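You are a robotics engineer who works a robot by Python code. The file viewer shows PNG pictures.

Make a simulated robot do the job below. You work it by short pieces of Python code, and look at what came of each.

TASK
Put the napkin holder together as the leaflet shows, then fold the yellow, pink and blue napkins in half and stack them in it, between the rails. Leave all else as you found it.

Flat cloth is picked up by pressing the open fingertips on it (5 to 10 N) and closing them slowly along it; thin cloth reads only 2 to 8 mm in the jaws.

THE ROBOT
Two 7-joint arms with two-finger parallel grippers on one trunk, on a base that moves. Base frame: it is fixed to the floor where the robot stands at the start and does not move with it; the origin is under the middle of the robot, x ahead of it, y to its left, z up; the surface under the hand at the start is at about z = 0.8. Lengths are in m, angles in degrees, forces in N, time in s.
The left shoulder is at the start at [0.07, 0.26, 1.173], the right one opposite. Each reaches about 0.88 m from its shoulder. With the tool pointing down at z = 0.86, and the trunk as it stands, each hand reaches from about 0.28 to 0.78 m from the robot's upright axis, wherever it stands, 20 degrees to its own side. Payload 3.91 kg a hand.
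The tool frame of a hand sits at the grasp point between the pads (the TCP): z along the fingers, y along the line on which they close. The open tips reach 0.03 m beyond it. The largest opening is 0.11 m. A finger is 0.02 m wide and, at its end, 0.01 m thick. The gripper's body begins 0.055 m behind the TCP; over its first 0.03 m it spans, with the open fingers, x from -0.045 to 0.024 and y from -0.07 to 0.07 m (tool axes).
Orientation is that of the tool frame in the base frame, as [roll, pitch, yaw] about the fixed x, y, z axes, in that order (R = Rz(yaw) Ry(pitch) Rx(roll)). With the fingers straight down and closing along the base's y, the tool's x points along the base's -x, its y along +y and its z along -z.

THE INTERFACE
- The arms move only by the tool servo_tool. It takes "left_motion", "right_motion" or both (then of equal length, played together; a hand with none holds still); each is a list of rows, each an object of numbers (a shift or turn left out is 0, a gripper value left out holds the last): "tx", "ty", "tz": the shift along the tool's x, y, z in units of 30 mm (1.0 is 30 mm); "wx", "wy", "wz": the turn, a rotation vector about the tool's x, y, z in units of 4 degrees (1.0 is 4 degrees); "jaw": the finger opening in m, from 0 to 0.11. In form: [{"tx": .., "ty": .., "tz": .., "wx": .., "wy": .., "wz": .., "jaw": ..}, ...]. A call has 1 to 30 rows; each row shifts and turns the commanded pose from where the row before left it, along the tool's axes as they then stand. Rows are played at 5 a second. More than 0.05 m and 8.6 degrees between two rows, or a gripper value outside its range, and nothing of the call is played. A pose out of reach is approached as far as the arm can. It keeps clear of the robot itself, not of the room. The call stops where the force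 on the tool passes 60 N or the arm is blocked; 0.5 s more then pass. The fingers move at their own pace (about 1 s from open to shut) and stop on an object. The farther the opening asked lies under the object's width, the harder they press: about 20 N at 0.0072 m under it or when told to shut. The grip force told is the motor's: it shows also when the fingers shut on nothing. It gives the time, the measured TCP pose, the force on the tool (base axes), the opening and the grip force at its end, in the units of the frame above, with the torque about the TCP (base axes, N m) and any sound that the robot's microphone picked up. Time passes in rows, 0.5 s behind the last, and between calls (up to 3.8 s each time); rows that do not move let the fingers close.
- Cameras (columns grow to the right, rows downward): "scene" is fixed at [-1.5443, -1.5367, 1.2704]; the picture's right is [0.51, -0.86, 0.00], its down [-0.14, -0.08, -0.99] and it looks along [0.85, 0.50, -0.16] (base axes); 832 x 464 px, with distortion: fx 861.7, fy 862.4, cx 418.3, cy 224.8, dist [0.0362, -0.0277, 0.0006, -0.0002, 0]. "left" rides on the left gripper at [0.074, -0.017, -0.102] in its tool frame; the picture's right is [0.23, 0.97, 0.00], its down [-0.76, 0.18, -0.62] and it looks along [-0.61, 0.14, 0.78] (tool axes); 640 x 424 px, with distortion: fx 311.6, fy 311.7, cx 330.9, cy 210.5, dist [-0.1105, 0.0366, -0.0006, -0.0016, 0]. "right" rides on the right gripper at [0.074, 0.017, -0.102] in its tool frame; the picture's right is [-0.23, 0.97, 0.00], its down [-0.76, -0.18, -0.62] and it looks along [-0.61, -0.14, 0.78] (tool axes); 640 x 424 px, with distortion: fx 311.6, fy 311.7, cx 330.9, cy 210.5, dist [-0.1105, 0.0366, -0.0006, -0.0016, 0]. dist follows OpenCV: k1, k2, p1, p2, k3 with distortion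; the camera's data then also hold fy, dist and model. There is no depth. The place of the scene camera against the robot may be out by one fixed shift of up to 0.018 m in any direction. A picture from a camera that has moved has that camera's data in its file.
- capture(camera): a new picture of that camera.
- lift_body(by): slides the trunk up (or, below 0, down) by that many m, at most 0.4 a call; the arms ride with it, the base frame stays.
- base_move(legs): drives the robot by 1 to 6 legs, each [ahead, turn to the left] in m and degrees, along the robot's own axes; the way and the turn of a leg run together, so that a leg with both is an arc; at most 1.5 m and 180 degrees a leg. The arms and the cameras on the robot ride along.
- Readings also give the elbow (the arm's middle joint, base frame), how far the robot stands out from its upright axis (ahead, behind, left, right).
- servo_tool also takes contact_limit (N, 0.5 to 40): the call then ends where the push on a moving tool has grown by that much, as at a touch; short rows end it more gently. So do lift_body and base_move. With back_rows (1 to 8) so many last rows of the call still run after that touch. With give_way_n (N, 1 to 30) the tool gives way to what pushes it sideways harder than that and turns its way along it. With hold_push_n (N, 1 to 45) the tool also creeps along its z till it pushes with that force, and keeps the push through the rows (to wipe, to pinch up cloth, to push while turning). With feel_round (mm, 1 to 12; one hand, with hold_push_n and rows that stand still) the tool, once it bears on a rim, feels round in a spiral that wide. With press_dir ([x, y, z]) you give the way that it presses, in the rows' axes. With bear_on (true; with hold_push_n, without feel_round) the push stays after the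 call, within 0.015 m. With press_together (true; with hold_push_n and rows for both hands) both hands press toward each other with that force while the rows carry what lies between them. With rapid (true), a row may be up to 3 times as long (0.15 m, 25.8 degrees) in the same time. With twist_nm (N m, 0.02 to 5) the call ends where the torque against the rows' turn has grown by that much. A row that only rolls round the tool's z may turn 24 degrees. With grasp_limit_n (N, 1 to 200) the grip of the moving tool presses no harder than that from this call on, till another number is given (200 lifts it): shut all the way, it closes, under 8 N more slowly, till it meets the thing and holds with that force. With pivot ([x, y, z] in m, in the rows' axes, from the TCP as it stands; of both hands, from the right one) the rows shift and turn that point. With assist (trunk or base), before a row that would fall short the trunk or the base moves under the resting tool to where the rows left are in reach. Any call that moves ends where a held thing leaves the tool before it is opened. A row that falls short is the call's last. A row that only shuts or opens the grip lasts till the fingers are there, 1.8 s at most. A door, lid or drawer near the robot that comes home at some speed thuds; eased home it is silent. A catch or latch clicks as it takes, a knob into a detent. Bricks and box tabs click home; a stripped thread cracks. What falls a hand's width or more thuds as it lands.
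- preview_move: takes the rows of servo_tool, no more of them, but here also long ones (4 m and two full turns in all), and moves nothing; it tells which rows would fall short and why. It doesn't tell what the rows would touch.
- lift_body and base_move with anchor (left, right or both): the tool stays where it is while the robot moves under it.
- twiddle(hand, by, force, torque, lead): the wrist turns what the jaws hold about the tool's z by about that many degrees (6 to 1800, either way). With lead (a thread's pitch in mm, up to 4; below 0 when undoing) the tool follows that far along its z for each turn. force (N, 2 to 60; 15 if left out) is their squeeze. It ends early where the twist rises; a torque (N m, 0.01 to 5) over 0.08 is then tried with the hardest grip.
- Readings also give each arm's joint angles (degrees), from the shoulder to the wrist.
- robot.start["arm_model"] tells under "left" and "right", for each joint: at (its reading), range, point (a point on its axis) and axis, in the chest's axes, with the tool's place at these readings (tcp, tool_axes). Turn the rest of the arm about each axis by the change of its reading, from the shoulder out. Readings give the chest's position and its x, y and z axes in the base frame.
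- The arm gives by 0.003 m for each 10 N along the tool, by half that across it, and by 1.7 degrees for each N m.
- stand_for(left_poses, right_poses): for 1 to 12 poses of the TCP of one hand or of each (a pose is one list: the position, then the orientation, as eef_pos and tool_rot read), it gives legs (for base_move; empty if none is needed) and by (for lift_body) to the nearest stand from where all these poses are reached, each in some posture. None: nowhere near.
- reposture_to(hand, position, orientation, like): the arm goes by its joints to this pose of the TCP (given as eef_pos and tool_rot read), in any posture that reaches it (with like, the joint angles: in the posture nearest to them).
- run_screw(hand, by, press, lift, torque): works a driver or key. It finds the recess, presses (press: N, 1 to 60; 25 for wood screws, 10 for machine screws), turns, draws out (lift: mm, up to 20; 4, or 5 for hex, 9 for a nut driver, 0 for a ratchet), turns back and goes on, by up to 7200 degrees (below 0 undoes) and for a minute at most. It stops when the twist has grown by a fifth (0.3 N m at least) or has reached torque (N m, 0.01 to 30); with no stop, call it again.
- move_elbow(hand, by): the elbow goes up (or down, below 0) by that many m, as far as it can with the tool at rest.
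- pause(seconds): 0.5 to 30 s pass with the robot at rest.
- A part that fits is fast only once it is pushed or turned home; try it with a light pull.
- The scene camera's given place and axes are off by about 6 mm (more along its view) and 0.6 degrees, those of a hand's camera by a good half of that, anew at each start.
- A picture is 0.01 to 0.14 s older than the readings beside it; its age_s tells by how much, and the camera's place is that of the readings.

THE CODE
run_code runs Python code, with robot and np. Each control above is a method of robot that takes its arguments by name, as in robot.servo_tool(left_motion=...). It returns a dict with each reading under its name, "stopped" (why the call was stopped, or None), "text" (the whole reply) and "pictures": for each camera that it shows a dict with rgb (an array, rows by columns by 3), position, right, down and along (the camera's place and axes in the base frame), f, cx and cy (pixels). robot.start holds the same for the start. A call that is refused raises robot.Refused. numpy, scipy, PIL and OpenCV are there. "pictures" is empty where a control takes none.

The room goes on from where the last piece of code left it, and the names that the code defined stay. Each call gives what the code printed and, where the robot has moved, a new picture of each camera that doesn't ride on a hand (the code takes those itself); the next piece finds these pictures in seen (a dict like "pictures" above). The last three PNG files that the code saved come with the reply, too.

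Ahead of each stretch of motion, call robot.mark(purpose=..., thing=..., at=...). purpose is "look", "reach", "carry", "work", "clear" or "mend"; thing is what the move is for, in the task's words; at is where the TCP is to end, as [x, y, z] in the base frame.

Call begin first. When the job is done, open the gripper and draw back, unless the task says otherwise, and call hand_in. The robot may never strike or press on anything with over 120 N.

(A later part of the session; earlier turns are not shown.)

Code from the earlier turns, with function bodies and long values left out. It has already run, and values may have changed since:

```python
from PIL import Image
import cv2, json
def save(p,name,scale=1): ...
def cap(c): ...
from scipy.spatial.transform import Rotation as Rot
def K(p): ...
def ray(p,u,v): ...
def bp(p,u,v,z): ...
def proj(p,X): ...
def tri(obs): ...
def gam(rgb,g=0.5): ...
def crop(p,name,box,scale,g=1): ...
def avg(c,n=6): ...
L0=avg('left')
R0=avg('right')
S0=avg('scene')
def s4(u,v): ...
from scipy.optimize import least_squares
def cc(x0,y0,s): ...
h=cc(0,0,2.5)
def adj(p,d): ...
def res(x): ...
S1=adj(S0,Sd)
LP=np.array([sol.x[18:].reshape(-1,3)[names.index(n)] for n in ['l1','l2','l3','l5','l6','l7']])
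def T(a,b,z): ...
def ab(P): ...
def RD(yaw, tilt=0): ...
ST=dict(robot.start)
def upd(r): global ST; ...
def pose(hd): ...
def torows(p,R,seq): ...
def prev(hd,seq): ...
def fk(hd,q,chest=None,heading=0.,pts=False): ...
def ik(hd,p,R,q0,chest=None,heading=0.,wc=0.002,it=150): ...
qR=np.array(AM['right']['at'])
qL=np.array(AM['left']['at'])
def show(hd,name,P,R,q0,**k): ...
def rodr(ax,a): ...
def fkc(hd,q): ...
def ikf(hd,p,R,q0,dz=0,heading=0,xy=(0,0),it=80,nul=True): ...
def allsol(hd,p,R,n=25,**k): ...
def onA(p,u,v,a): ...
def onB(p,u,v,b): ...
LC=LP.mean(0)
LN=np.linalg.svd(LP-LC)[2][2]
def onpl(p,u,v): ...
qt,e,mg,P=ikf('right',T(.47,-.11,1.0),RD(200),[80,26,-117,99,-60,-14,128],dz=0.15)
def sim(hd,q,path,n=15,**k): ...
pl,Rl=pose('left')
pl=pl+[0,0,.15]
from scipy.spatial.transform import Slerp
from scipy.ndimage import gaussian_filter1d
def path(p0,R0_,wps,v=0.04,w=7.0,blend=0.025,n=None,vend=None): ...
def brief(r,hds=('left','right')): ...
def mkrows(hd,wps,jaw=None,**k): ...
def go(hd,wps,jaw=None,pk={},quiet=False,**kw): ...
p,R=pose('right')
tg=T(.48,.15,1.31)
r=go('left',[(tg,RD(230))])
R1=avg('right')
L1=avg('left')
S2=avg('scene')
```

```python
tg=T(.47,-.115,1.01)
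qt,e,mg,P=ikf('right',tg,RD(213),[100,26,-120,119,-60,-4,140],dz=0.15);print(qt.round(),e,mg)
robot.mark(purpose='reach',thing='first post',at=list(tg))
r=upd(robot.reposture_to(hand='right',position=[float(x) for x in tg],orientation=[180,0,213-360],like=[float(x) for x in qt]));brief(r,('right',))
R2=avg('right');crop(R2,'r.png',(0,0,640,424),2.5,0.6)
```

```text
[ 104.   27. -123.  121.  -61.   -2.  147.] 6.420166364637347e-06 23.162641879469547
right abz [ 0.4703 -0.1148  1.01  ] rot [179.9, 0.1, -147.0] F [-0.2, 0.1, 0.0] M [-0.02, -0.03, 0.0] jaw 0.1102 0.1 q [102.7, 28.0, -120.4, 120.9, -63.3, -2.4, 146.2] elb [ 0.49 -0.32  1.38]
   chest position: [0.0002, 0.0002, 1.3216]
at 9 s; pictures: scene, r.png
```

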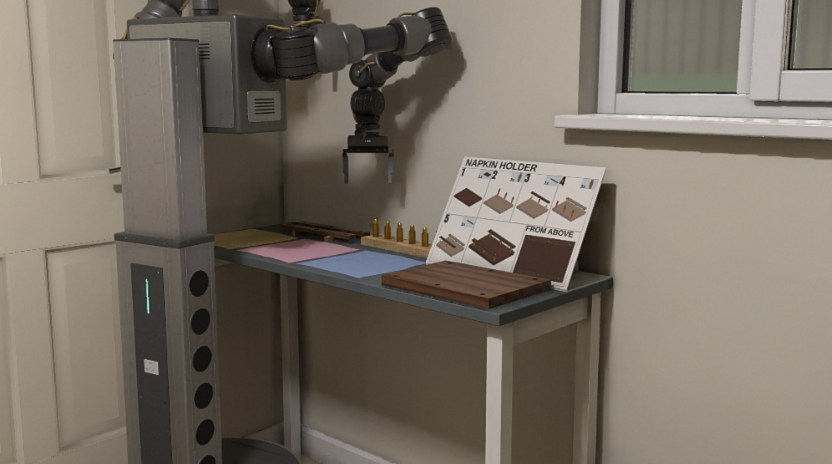

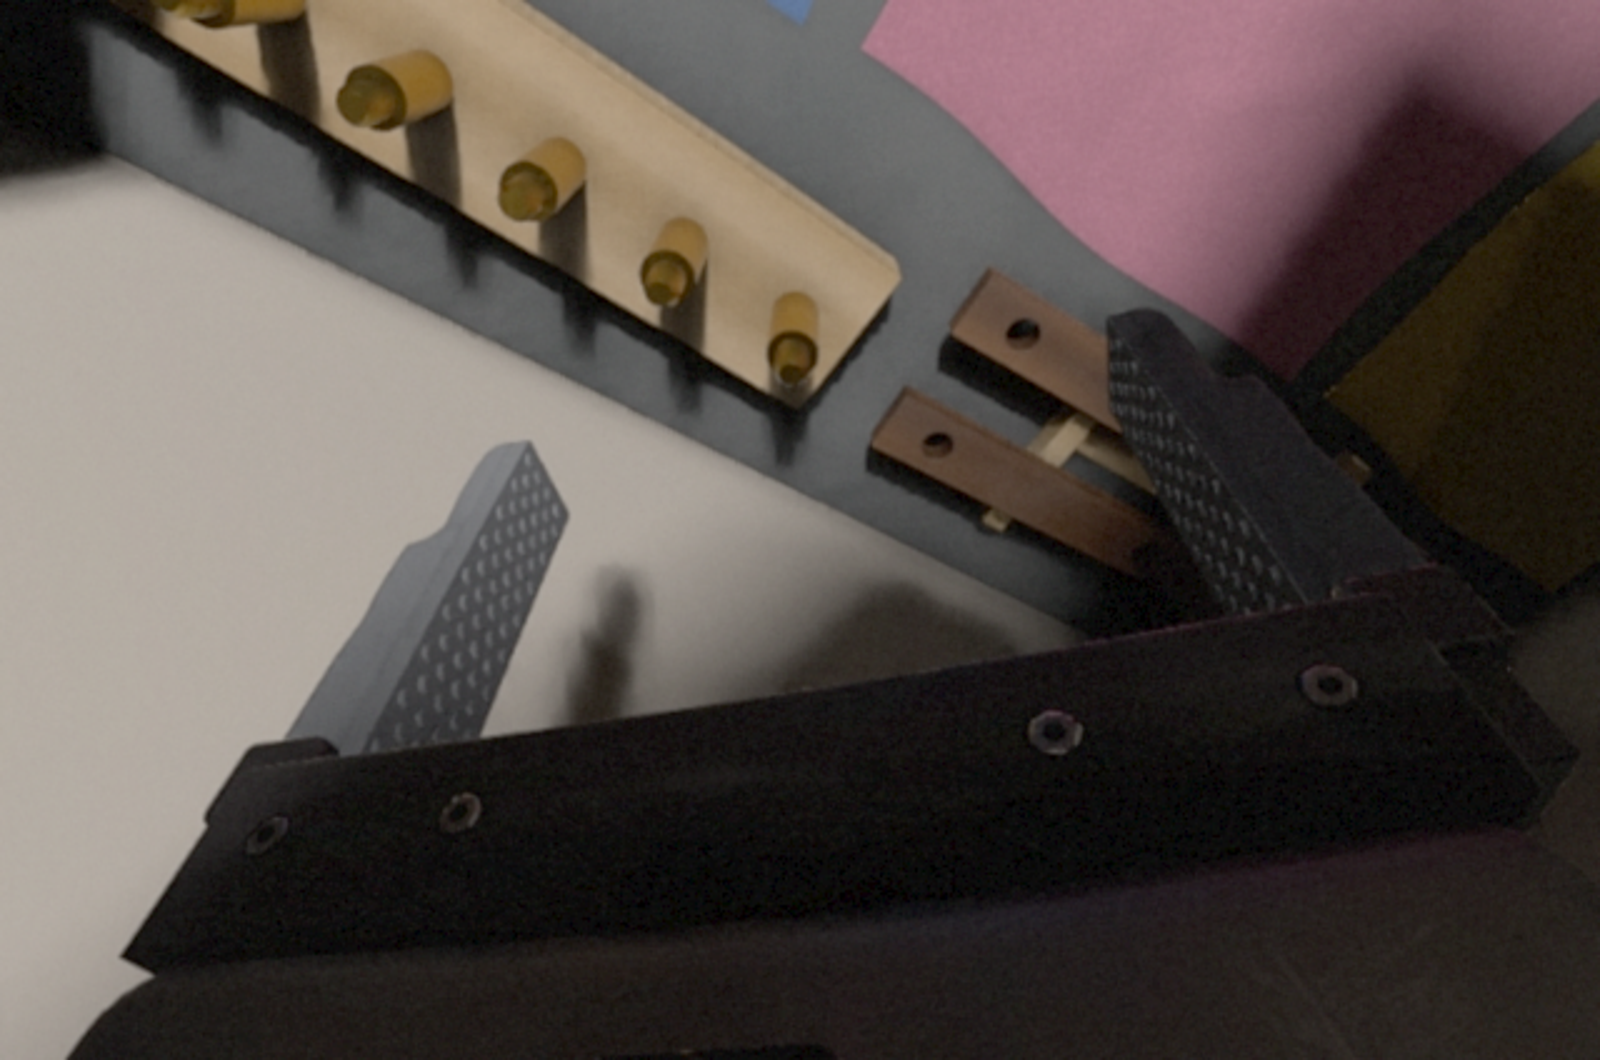

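```python
crop(R2,'a.png',(120,10,340,170),7,0.6);crop(R1,'b.png',(370,50,610,110),7,0.6);crop(R0,'c.png',(395,90,640,160),7,0.6)
def toolpt(p,hd,x): P,R=p['tp'];return P+R.apply(x)
R2['tp']=pose('right')
for x in [(.01,.0551,.03),(-.01,.0551,.03),(.01,-.0551,.03),(-.01,-.0551,.03)]:
    print(x,(proj(R2,toolpt(R2,'right',x))[0]+.5)*2.5-.5)
P,R=R2['tp'];print(R.inv().apply(R2['position']-P),[R.inv().apply(R2[k]) for k in('right','down','along')])
```

```text
(0.01, 0.0551, 0.03) [1117.64700099  302.8467377 ]
(-0.01, 0.0551, 0.03) [1118.9525819   398.95042599]
(0.01, -0.0551, 0.03) [545.95055727 423.42113719]
(-0.01, -0.0551, 0.03) [587.00594877 502.65758455]
[ 0.07347103  0.01676375 -0.10109928] [array([-0.2272559 ,  0.97383933,  0.0000963 ]), array([-0.76245956, -0.17785646, -0.62218157]), array([-0.60593104, -0.14141884,  0.78291311])]
at 9 s; pictures: a.png, b.png, c.png
```

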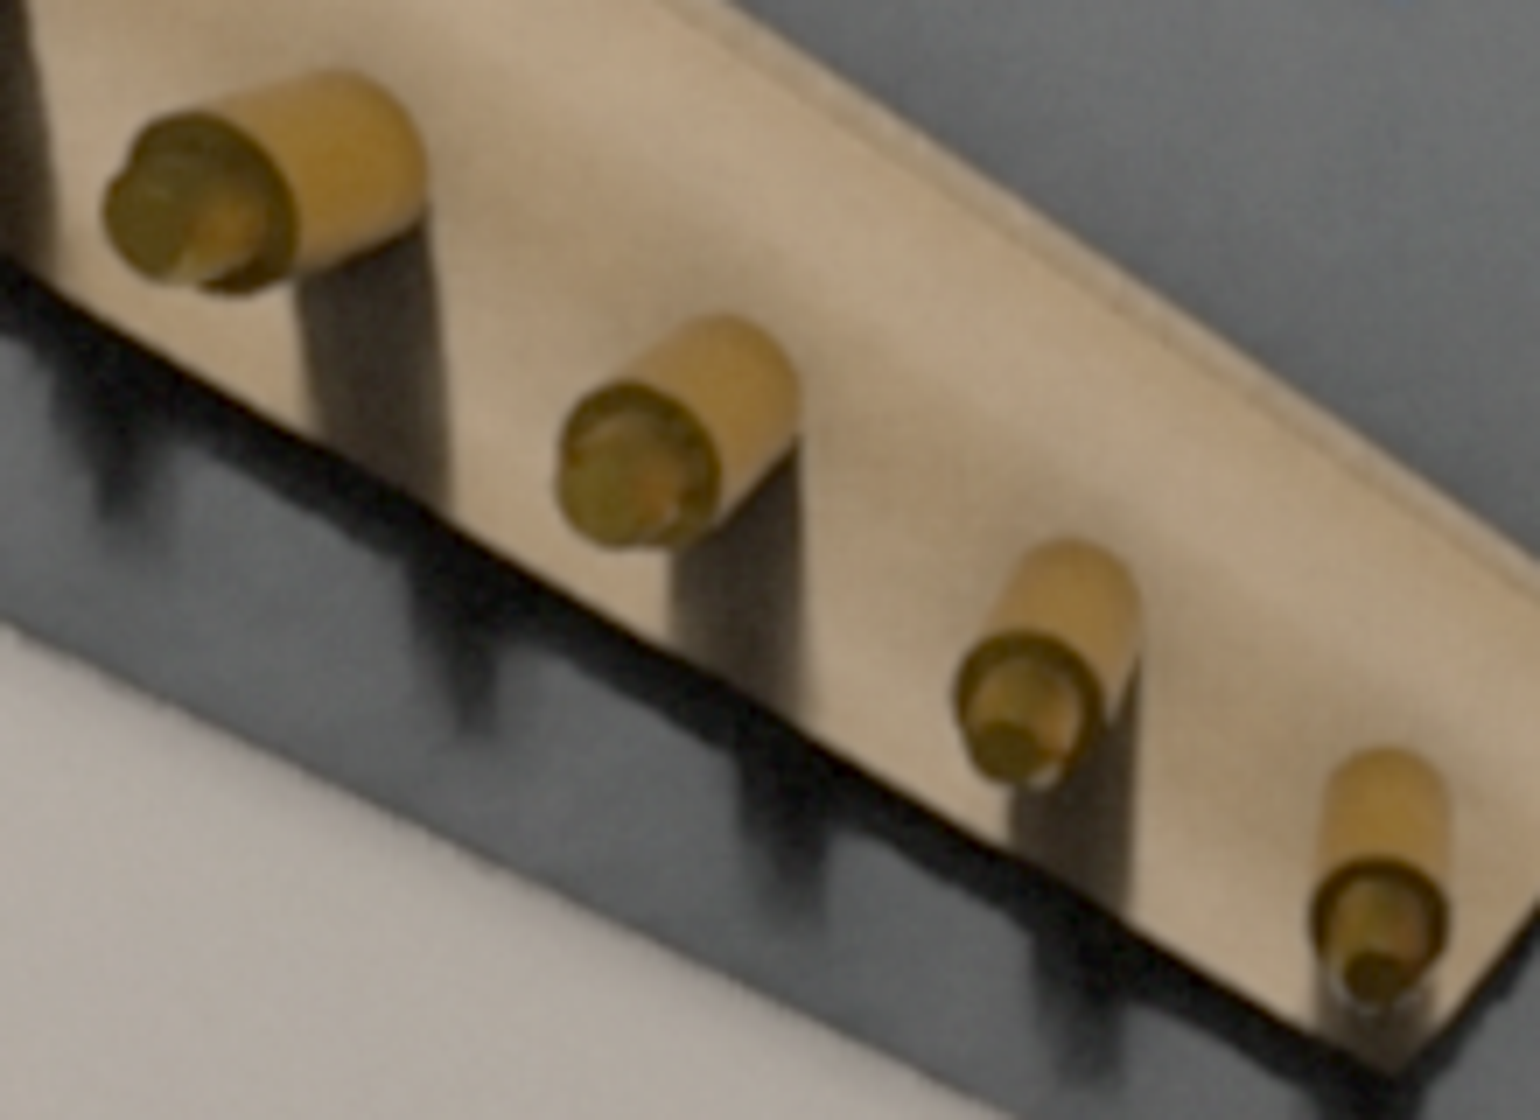

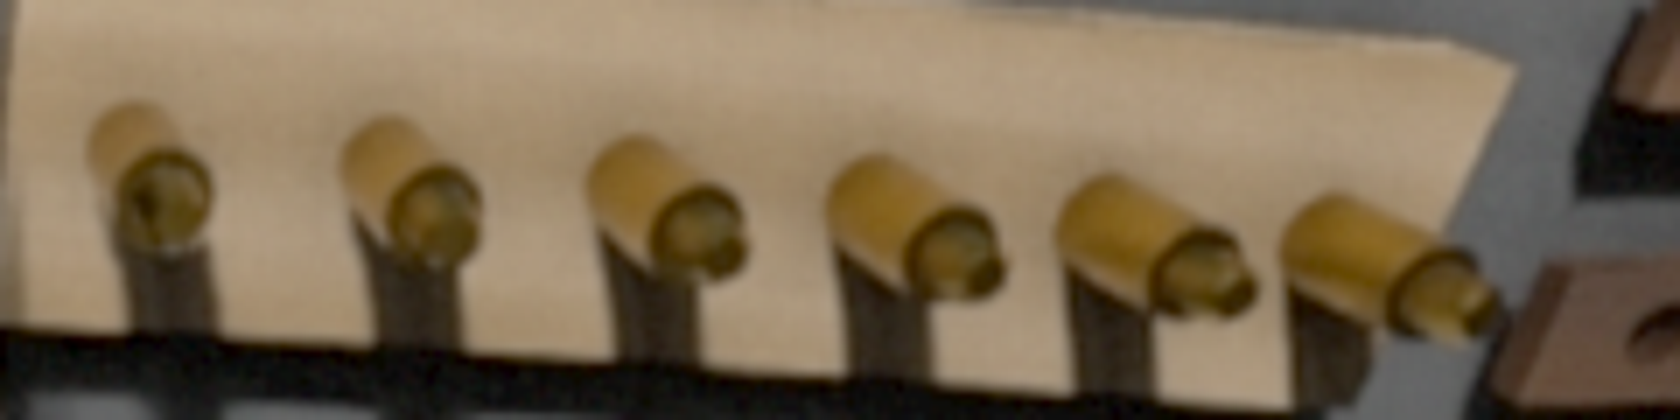

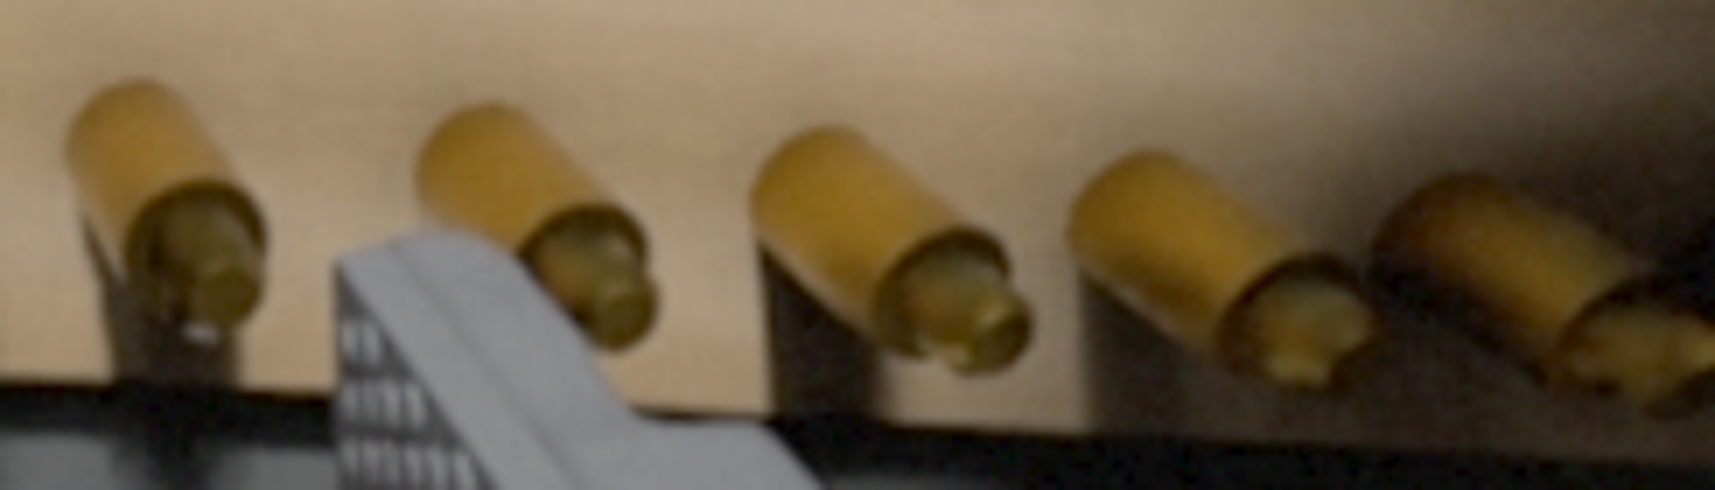

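```python
def camcor(p,d):
    # d: shift (camera axes) and turn (camera axes)
    M=np.stack([p['right'],p['down'],p['along']],1);q=dict(p);M2=M@Rot.from_rotvec(d[3:6]).as_matrix()
    q['position']=p['position']+M@d[:3];q['right'],q['down'],q['along']=M2.T;return q
PIC={'R0':R0,'R1':R1,'R2':R2}
OBS=[]  # (pic, point name, (u,v), sigma)
def add(pic,f,d,sg=0.4):
    for n,uv in d.items(): OBS.append((pic,n,np.array(f(*uv)),sg))
add('R2',cc(120,10,7),{'D_s':(212,204),'C_s':(639,464),'B_s':(1028,702),'A_s':(1380,922)})
add('R2',cc(120,10,7),{'D_b':(348,153),'C_b':(729,388),'B_b':(1075,606),'A_b':(1388,808),'D_t':(148,226),'C_t':(597,497),'B_t':(1008,748),'A_t':(1374,979)},0.7)
add('R1',cc(370,50,7),{'F_s':(165,196),'E_s':(434,213),'D_s':(698,232),'C_s':(955,254),'B_s':(1200,274),'A_s':(1437,295)})
add('R1',cc(370,50,7),{'F_b':(133,147),'E_b':(386,162),'D_b':(634,182),'C_b':(875,200),'B_b':(1105,221),'A_b':(1330,240)},0.7)
add('R0',cc(395,90,7),{'F_s':(197,252),'E_s':(585,273),'D_s':(944,295),'C_s':(1290,320)})
add('R0',cc(395,90,7),{'F_b':(133,147),'E_b':(484,168),'D_b':(820,194),'C_b':(1139,218),'B_b':(1452,240),'F_t':(224,297),'E_t':(620,317),'D_t':(997,342)},0.7)
add('R0',h,{'blue':(1578,72),'l1':(543,325),'l2':(932,315),'l3':(182,346)},0.7)
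add('R1',h,{'blue':(1352,32),'pink':(1393,22),'r2a':(1573,131),'r1a':(1519,242),'l1':(649,178),'l2':(889,172),'l3':(414,192)},0.7)
add('R2',h,{'blue':(804,26),'pink':(862,46),'r2a':(1022,332),'r1a':(936,444)},0.6)
tipsR=[((1,1),h(1107,317)),((-1,1),h(1110,410)),((1,-1),h(529,442)),((-1,-1),h(568,516))]
def bundle(verbose=True,extra=None):
    global CD,PT,ZP
    nm=sorted(set(o[1].split('_')[0] for o in OBS));grp={n:any(o[1].startswith(n+'_') for o in OBS) for n in nm}
    zs=sorted(set(o[1].split('_')[1] for o in OBS if '_' in o[1]));z0={'s':.86,'b':.823,'t':.875,'h':.819}
    x0=[];idx={}
    for n in nm:
        ob=[o for o in OBS if o[1].split('_')[0]==n];idx[n]=len(x0)
        if grp[n]: o=ob[0];x0+=list(bp(PIC[o[0]],*o[2],z0.get(o[1].split('_')[1],.86))[:2])
        else: x0+=list(tri([(PIC[o[0]],*o[2]) for o in ob])[0])
    nz=len(x0);x0+=[z0.get(z,.86) for z in zs];nc=len(x0);x0+=[0]*6+[.03,.01,.0551]
    pk=list(PIC);npk=len(x0);x0+=[0]*(6*len(pk))
    def pt(x,name):
        n=name.split('_')[0];i=idx[n]
        return np.array([x[i],x[i+1],x[nz+zs.index(name.split('_')[1])]]) if grp[n] else x[i:i+3]
    def f(x):
        d=x[nc:nc+6];C={k:camcor(PIC[k],d+x[npk+6*i:npk+6*i+6]) for i,k in enumerate(pk)};r=[]
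        for k in pk:
            ob=[o for o in OBS if o[0]==k]
            if ob: r+=list(((proj(C[k],[pt(x,o[1]) for o in ob])-[o[2] for o in ob])/np.array([o[3] for o in ob])[:,None]).ravel())
        tz,tx,ty=x[nc+6:nc+9];c2=camcor(R2,d)
        for (sx,sy),uv in tipsR: r+=list((proj(c2,toolpt(R2,'right',(sx*tx,sy*ty,tz)))[0]-uv)/0.7)
        r+=list(d[:3]/0.0025)+list(d[3:]/0.005)+[(tz-.03)/.0015,(tx-.01)/.001,(ty-.0551)/.0007]
        r+=list((x[npk:].reshape(-1,6)/([.0004]*3+[.001]*3)).ravel())
        if extra: r+=list(extra(lambda n:pt(x,n)))
        return np.array(r)
    s=least_squares(f,np.array(x0,float),loss='soft_l1',x_scale=0.001);x=s.x
    CD=x[nc:nc+6];PT={o[1]:pt(x,o[1]) for o in OBS};ZP=dict(zip(zs,x[nz:nc]))
    cov=np.linalg.inv(s.jac.T@s.jac);sd=np.sqrt(np.diag(cov))
    if verbose:
        print('cam',CD.round(4),'sd',sd[nc:nc+6].round(4),'tip',x[nc+6:nc+9].round(4),{k:round(v,4) for k,v in ZP.items()},'rms',np.sqrt((s.fun**2).mean()).round(2),'max',np.abs(s.fun).max().round(1))
        for n in nm: print(n,ab(pt(x,[o[1] for o in OBS if o[1].split('_')[0]==n][0])).round(4),sd[idx[n]:idx[n]+2].round(4))
bundle()
c2=camcor(R2,CD);f=cc(120,10,7)
print('dia',np.linalg.norm(bp(c2,*f(1312,922),ZP['s'])-bp(c2,*f(1449,922),ZP['s'])),np.linalg.norm(bp(c2,*f(1331,935),ZP['s']+.004)-bp(c2,*f(1428,935),ZP['s']+.004)),np.linalg.norm(bp(c2,*f(1343,979),ZP['t'])-bp(c2,*f(1405,979),ZP['t'])))
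```

```text
cam [ 0.0028 -0.0021  0.001   0.003  -0.0001  0.003 ] sd [0.0005 0.0011 0.0019 0.0032 0.0025 0.0017] tip [0.0293 0.0095 0.0555] {'b': np.float64(0.8211), 's': np.float64(0.8563), 't': np.float64(0.87)} rms 0.41 max 1.7
A [ 0.5145 -0.0995  0.8563] [0.0014 0.0008]
B [ 0.5108 -0.1495  0.8563] [0.0014 0.0007]
C [ 0.5074 -0.1995  0.8563] [0.0013 0.0006]
D [ 0.504  -0.2494  0.8563] [0.0013 0.0006]
E [ 0.5004 -0.2994  0.8563] [0.0013 0.0006]
F [ 0.4972 -0.3492  0.8563] [0.0013 0.0005]
blue [ 0.4286 -0.146   0.7965] [0.0013 0.0009]
l1 [ 0.4678 -0.5017  0.9222] [0.0016 0.0018]
l2 [ 0.4697 -0.4011  0.9197] [0.0022 0.0007]
l3 [ 0.4667 -0.6019  0.9255] [0.0013 0.0024]
pink [ 0.4235 -0.1254  0.797 ] [0.0013 0.001 ]
r1a [ 0.5328 -0.0187  0.8238] [0.0024 0.0019]
r2a [ 0.4731 -0.0195  0.8225] [0.0018 0.0019]
dia 0.017287259110629873 0.012091441111500434 0.007523302595752377
at 9 s; pictures: none, as the robot has not moved
```

```python
print('wall corner',ab(tri([(L0,*h(1440,745)),(L1,*h(750,640))])[0]))
def vplane(p,uv): d=ray(p,*uv);return ab(p['position'])[:2],ab(d)[:2]
o1,d1=vplane(L0,h(1440,745));o2,d2=vplane(L1,h(750,640));t=np.linalg.solve(np.c_[d1,-d2],o2-o1);print(o1+t[0]*d1)
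tg=PT['A_s']*[1,1,0]+[0,0,.915]
robot.mark(purpose='reach',thing='first post',at=list(PT['A_s']*[1,1,0]+[0,0,.859]))
r=go('right',[(tg,RD(213))],jaw=0.042)
def snap(name,hd='right',n=5):
    p=avg(hd,n);p['tp']=pose(hd);PIC[name]=p;return p
def overlay(p,name,box,scale,circles=(),pts=(),g=0.6,cor=True,lines=()):
    x0,y0,x1,y1=box;c=camcor(p,CD) if cor else p
    im=np.array(Image.fromarray(gam(p['rgb'][y0:y1,x0:x1],g)).resize((int((x1-x0)*scale),int((y1-y0)*scale)),Image.BICUBIC))
    F=lambda X:((proj(c,X)-[x0,y0]+.5)*scale-.5)
    for P,rad in circles:
        t=np.linspace(0,2*np.pi,25)[:-1]
        for q in F(P+rad*np.c_[np.cos(t),np.sin(t),0*t]): cv2.circle(im,(int(round(q[0])),int(round(q[1]))),1,(0,255,255),-1)
    for P in pts:
        q=F(P)[0];cv2.drawMarker(im,(int(round(q[0])),int(round(q[1]))),(255,0,0),cv2.MARKER_CROSS,12,1)
    for A,B in lines:
        for q in F(np.linspace(A,B,60)):
            if np.abs(q).max()<1e4: cv2.circle(im,(int(round(q[0])),int(round(q[1]))),1,(0,255,0),-1)
    Image.fromarray(im).save(name)
p=snap('R3')
overlay(p,'r.png',(100,0,500,270),4,[(PT[n+k],rad) for n in 'ABC' for k,rad in(('_s',.0087),('_b',.0087),('_t',.0038))])
```

```text
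wall corner [0.70303135 0.65821279 0.82213617]
[0.59466113 0.39122668]
right abz [ 0.5146 -0.1003  0.914 ] rot [179.9, 0.1, -146.9] F [-0.3, 0.1, 0.2] M [-0.02, -0.04, 0.0] jaw 0.0422 0.1 q [90.8, 23.5, -123.9, 101.7, -56.7, -5.6, 133.1] elb [ 0.5  -0.3   1.31]
   right joints allow a turn about the tool's z of: [40.0, -310.0]
   chest position: [0.0003, -0.0002, 1.3227]
at 11 s; pictures: scene, r.png
```

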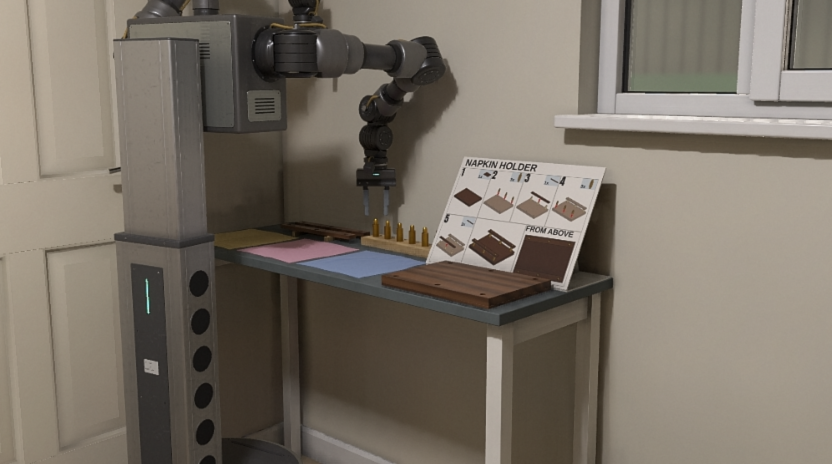

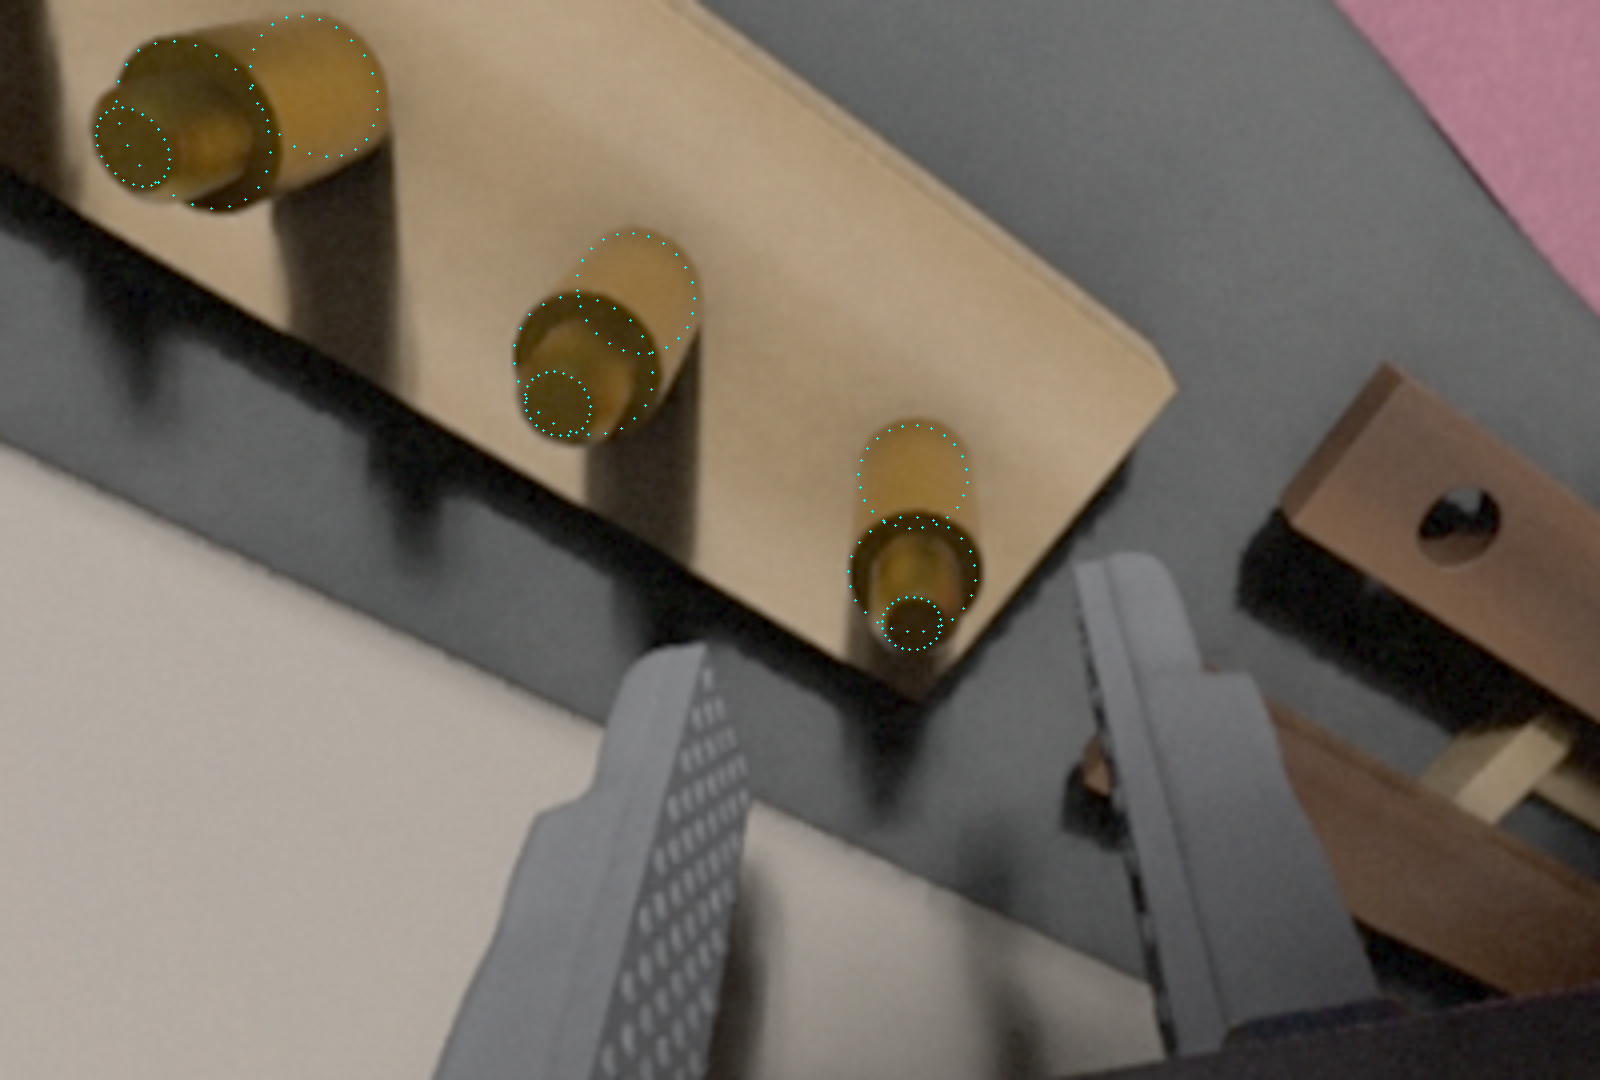

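```python
add('R3',cc(100,0,4),{'C_s':(199,124),'B_s':(587,363),'A_s':(915,571),'A_t':(913,624),'B_t':(559,404),'r2a':(1459,526)},0.5)
bundle()
tg=PT['A_s']*[1,1,0]+[0,0,.859]
print('target',ab(tg))
p,R=pose('right')
rows=mkrows('right',[(tg,RD(213))],jaw=0.042,v=0.025)
r=upd(robot.servo_tool(right_motion=rows));brief(r,('right',))
r=upd(robot.servo_tool(right_motion=[{'jaw':0.0}]));brief(r,('right',))
p=snap('R4');overlay(p,'r.png',(150,60,500,330),4,[(PT[n+k],rad) for n in 'AB' for k,rad in(('_s',.009),('_b',.009),('_t',.0038))])
```

```text
cam [ 0.0027 -0.002   0.001   0.0039  0.0003  0.0026] sd [0.0004 0.001  0.0019 0.0027 0.0021 0.0016] tip [0.0293 0.0095 0.0555] {'b': np.float64(0.821), 's': np.float64(0.8561), 't': np.float64(0.8705)} rms 0.44 max 2.0
A [ 0.5142 -0.0995  0.8561] [0.0012 0.0006]
B [ 0.5106 -0.1494  0.8561] [0.0011 0.0005]
C [ 0.5071 -0.1993  0.8561] [0.0011 0.0005]
D [ 0.5038 -0.2493  0.8561] [0.0011 0.0005]
E [ 0.5002 -0.2994  0.8561] [0.0012 0.0005]
F [ 0.4969 -0.3492  0.8561] [0.0012 0.0005]
blue [ 0.4282 -0.1459  0.7965] [0.0011 0.0007]
l1 [ 0.4676 -0.5016  0.9223] [0.0016 0.0018]
l2 [ 0.4695 -0.4011  0.92  ] [0.0021 0.0006]
l3 [ 0.4666 -0.6019  0.9255] [0.0013 0.0023]
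pink [ 0.4231 -0.1253  0.797 ] [0.0011 0.0008]
r1a [ 0.5325 -0.0186  0.8238] [0.0021 0.0017]
r2a [ 0.473  -0.0189  0.8225] [0.0014 0.0019]
target [ 0.51415256 -0.09947434  0.859     ]
right abz [ 0.5136 -0.0993  0.8599] rot [-179.7, -0.1, -146.9] F [-0.4, 0.0, 0.2] M [0.01, -0.05, -0.01] jaw 0.0422 0.0 q [82.7, 22.4, -122.4, 94.6, -55.6, -9.6, 128.2] elb [ 0.49 -0.29  1.26]
   right joints allow a turn about the tool's z of: [50.0, -310.0]
   chest position: [0.0003, 0.0, 1.3239]
right abz [ 0.5139 -0.0994  0.8597] rot [-179.7, -0.1, -146.9] F [-0.2, -0.2, 0.9] M [0.05, -0.04, 0.0] jaw 0.0184 20.5 q [82.7, 22.4, -122.4, 94.4, -55.6, -9.5, 128.1] elb [ 0.49 -0.29  1.26]
   right joints allow a turn about the tool's z of: [50.0, -310.0]
   chest position: [0.0002, 0.0, 1.3239]
at 13 s; pictures: scene, r.png
```

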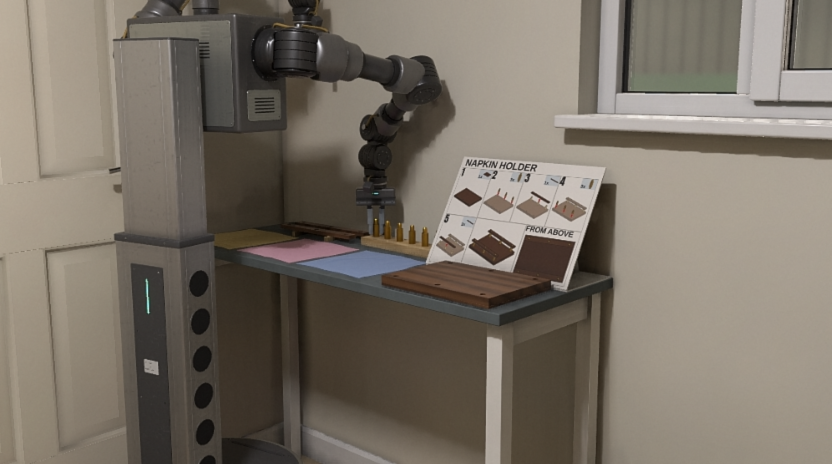

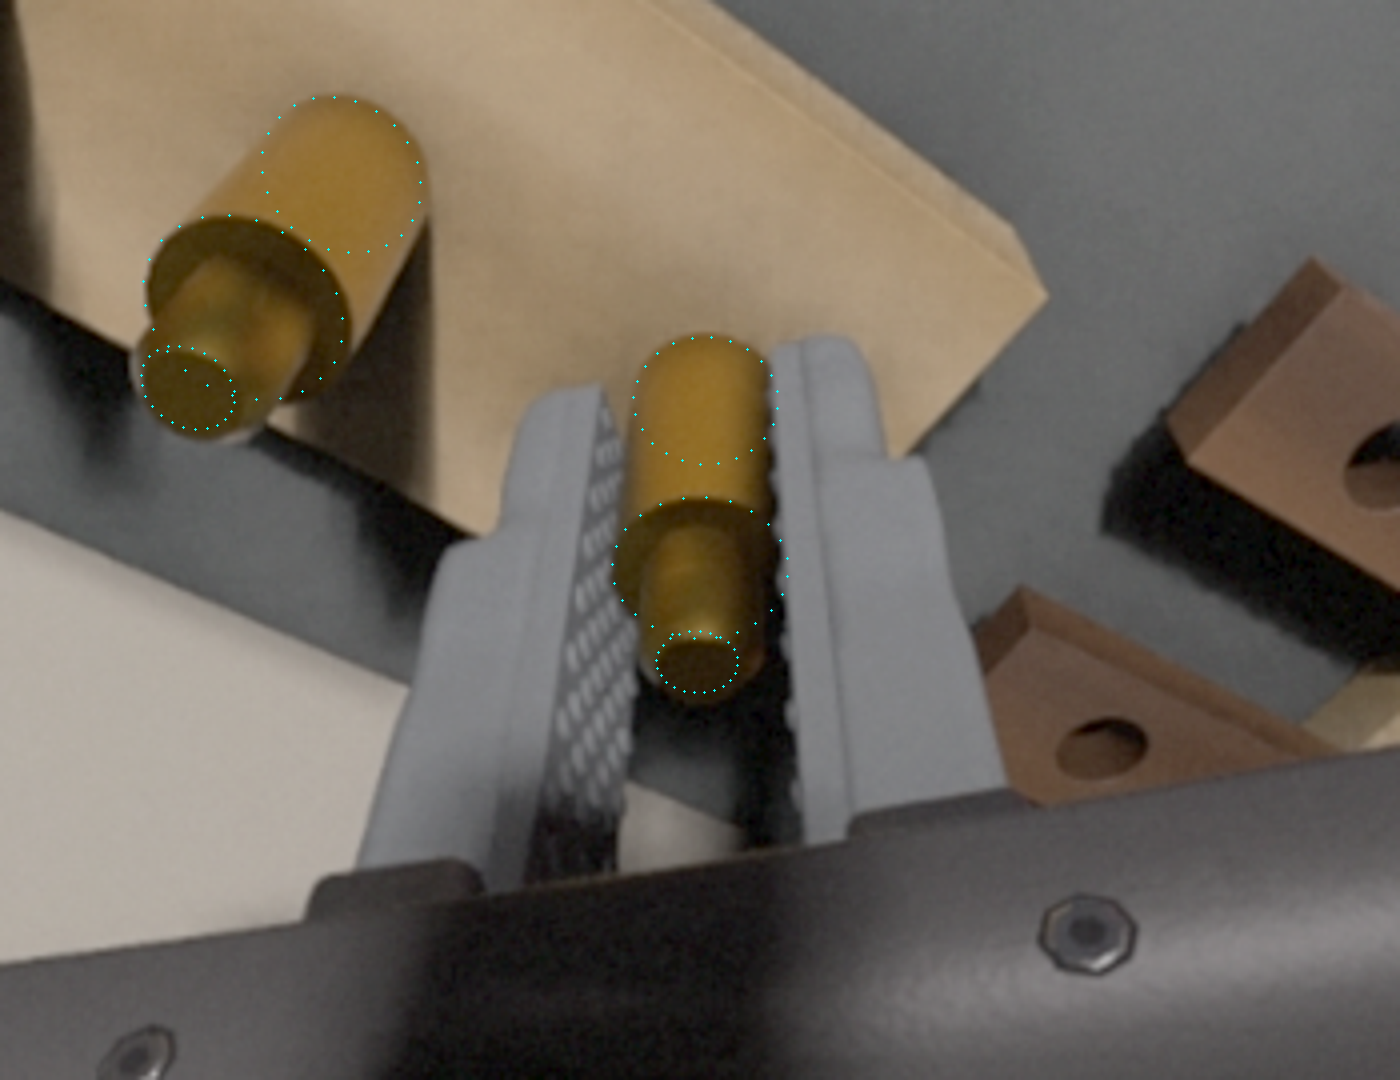

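```python
add('R4',cc(150,60,4),{'B_s':(250,308),'B_t':(189,389),'r1a':(1101,748)},0.6)
p,R=pose('right');GZ=p[2]
robot.mark(purpose='carry',thing='first post',at=list(T(.392,-.731,.858)))
r=go('right',[(p+[0,0,.035],R)],pk=dict(v=0.012),contact_limit=8)
p,R=pose('right')
wps=[(T(.50,-.105,.935),RD(213)),(T(.38,-.26,.945),RD(200)),(T(.35,-.64,.945),RD(168.5))]
print(prev('right',wps+[(T(.392,-.731,.9),RD(168.5)),(T(.392,-.731,.858),RD(168.5))]))
sim('right',np.array(ST['right_joint angles']),[(p,R)]+wps+[(T(.392,-.731,.9),RD(168.5)),(T(.392,-.731,.858),RD(168.5))],dz=.15)
p=snap('R5');crop(p,'r.png',(150,60,500,330),4,0.6);S=avg('scene');crop(S,'s.png',(340,190,440,260),14,0.8)
```

```text
right abz [ 0.5137 -0.0993  0.8949] rot [-179.7, -0.1, -146.9] F [-0.1, 0.0, -1.1] M [0.02, -0.02, -0.01] jaw 0.0184 19.6 q [86.3, 23.8, -120.4, 99.0, -59.1, -8.3, 130.8] elb [ 0.49 -0.3   1.28]
   right joints allow a turn about the tool's z of: [40.0, -310.0]
   chest position: [0.0004, -0.0001, 1.3238]
every row is in reach
  [ 0.5  -0.1   0.94] [  91.   26. -119.  107.  -62.   -7.  136.] 0.0 22 elbow [ 0.49 -0.31  1.31]
  [ 0.38 -0.26  0.94] [  92.   52. -126.  137.  -64.  -24.  149.] 0.0 7 elbow [ 0.42 -0.47  1.31]
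  [ 0.35 -0.64  0.94] [ 101.  104. -121.   93.  -70.   -4.   90.] 0.0 14 elbow [ 0.13 -0.62  1.29]
  [ 0.39 -0.73  0.9 ] [  92.   87. -140.   61.  -46.   21.   84.] 0.0 7 elbow [ 0.24 -0.6   1.3 ]
  [ 0.39 -0.73  0.86] [  79.   81. -143.   58.  -30.   26.   95.] 0.0 4 elbow [ 0.26 -0.59  1.28]
at 15 s; pictures: scene, r.png, s.png
```

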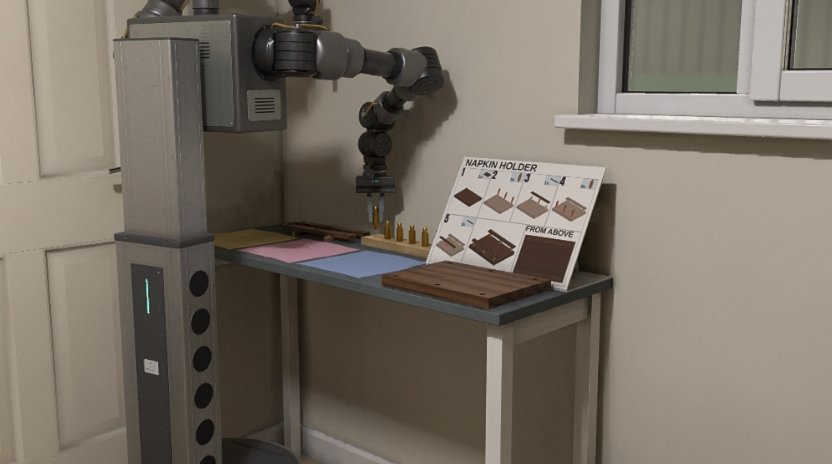

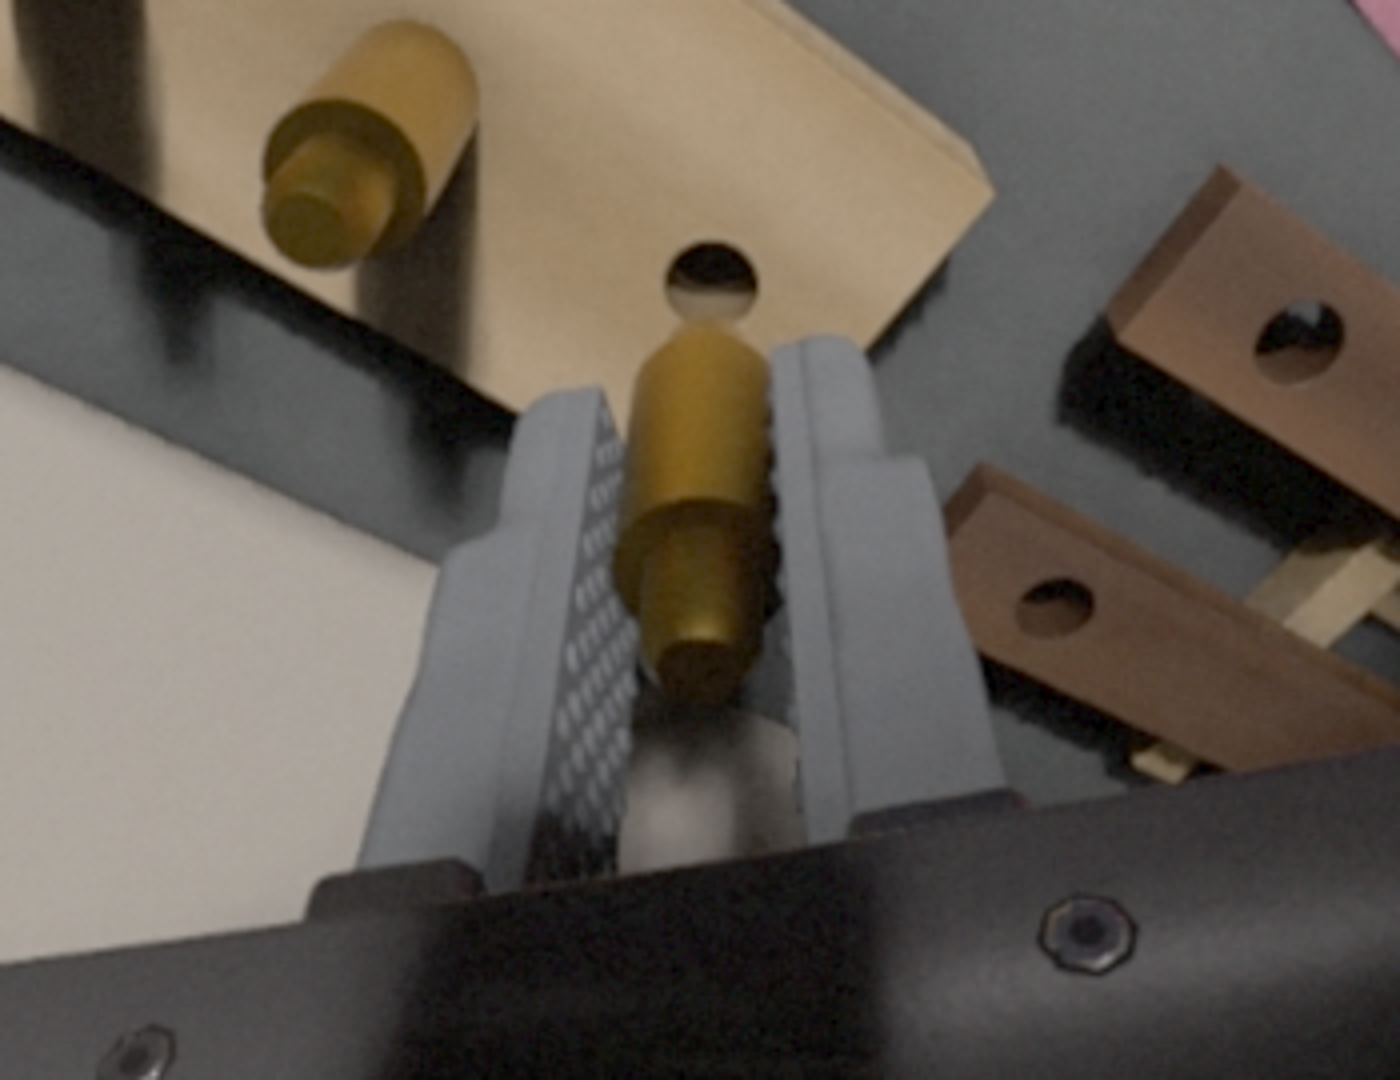

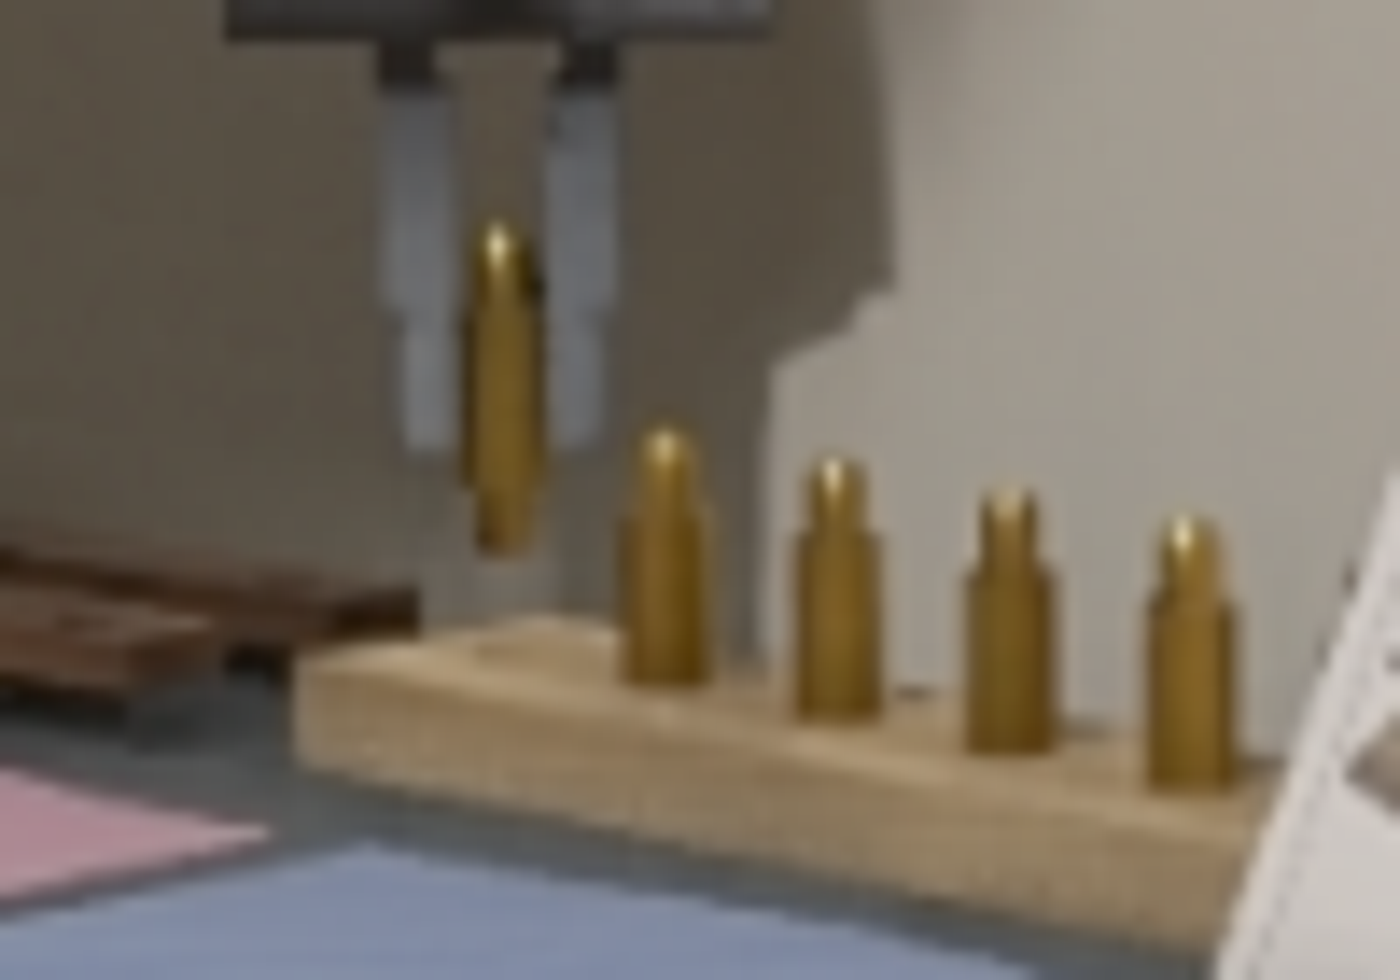

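```python
add('R5',cc(150,60,4),{'A_b':(712,285),'r2a':(1300,341),'r1a':(1055,607),'B_s':(344,182),'B_t':(305,228)},0.5)
r=go('right',wps,pk=dict(blend=0.05))
p=snap('R6');overlay(p,'r.png',(0,0,640,330),2.5,[(T(.392,b,.819),.006) for b in(-.48,-.605,-.731)])
```

```text
right abz [ 0.3491 -0.6398  0.9449] rot [179.9, -0.2, 168.5] F [-0.1, 0.3, -0.7] M [-0.03, -0.02, 0.0] jaw 0.0184 19.6 q [93.5, 103.5, -116.7, 93.5, -67.0, -2.1, 91.3] elb [ 0.14 -0.62  1.3 ]
   right joints allow a turn about the tool's z of: [80.0, -260.0]
   chest position: [0.0002, -0.0006, 1.323]
at 19 s; pictures: scene, r.png
```

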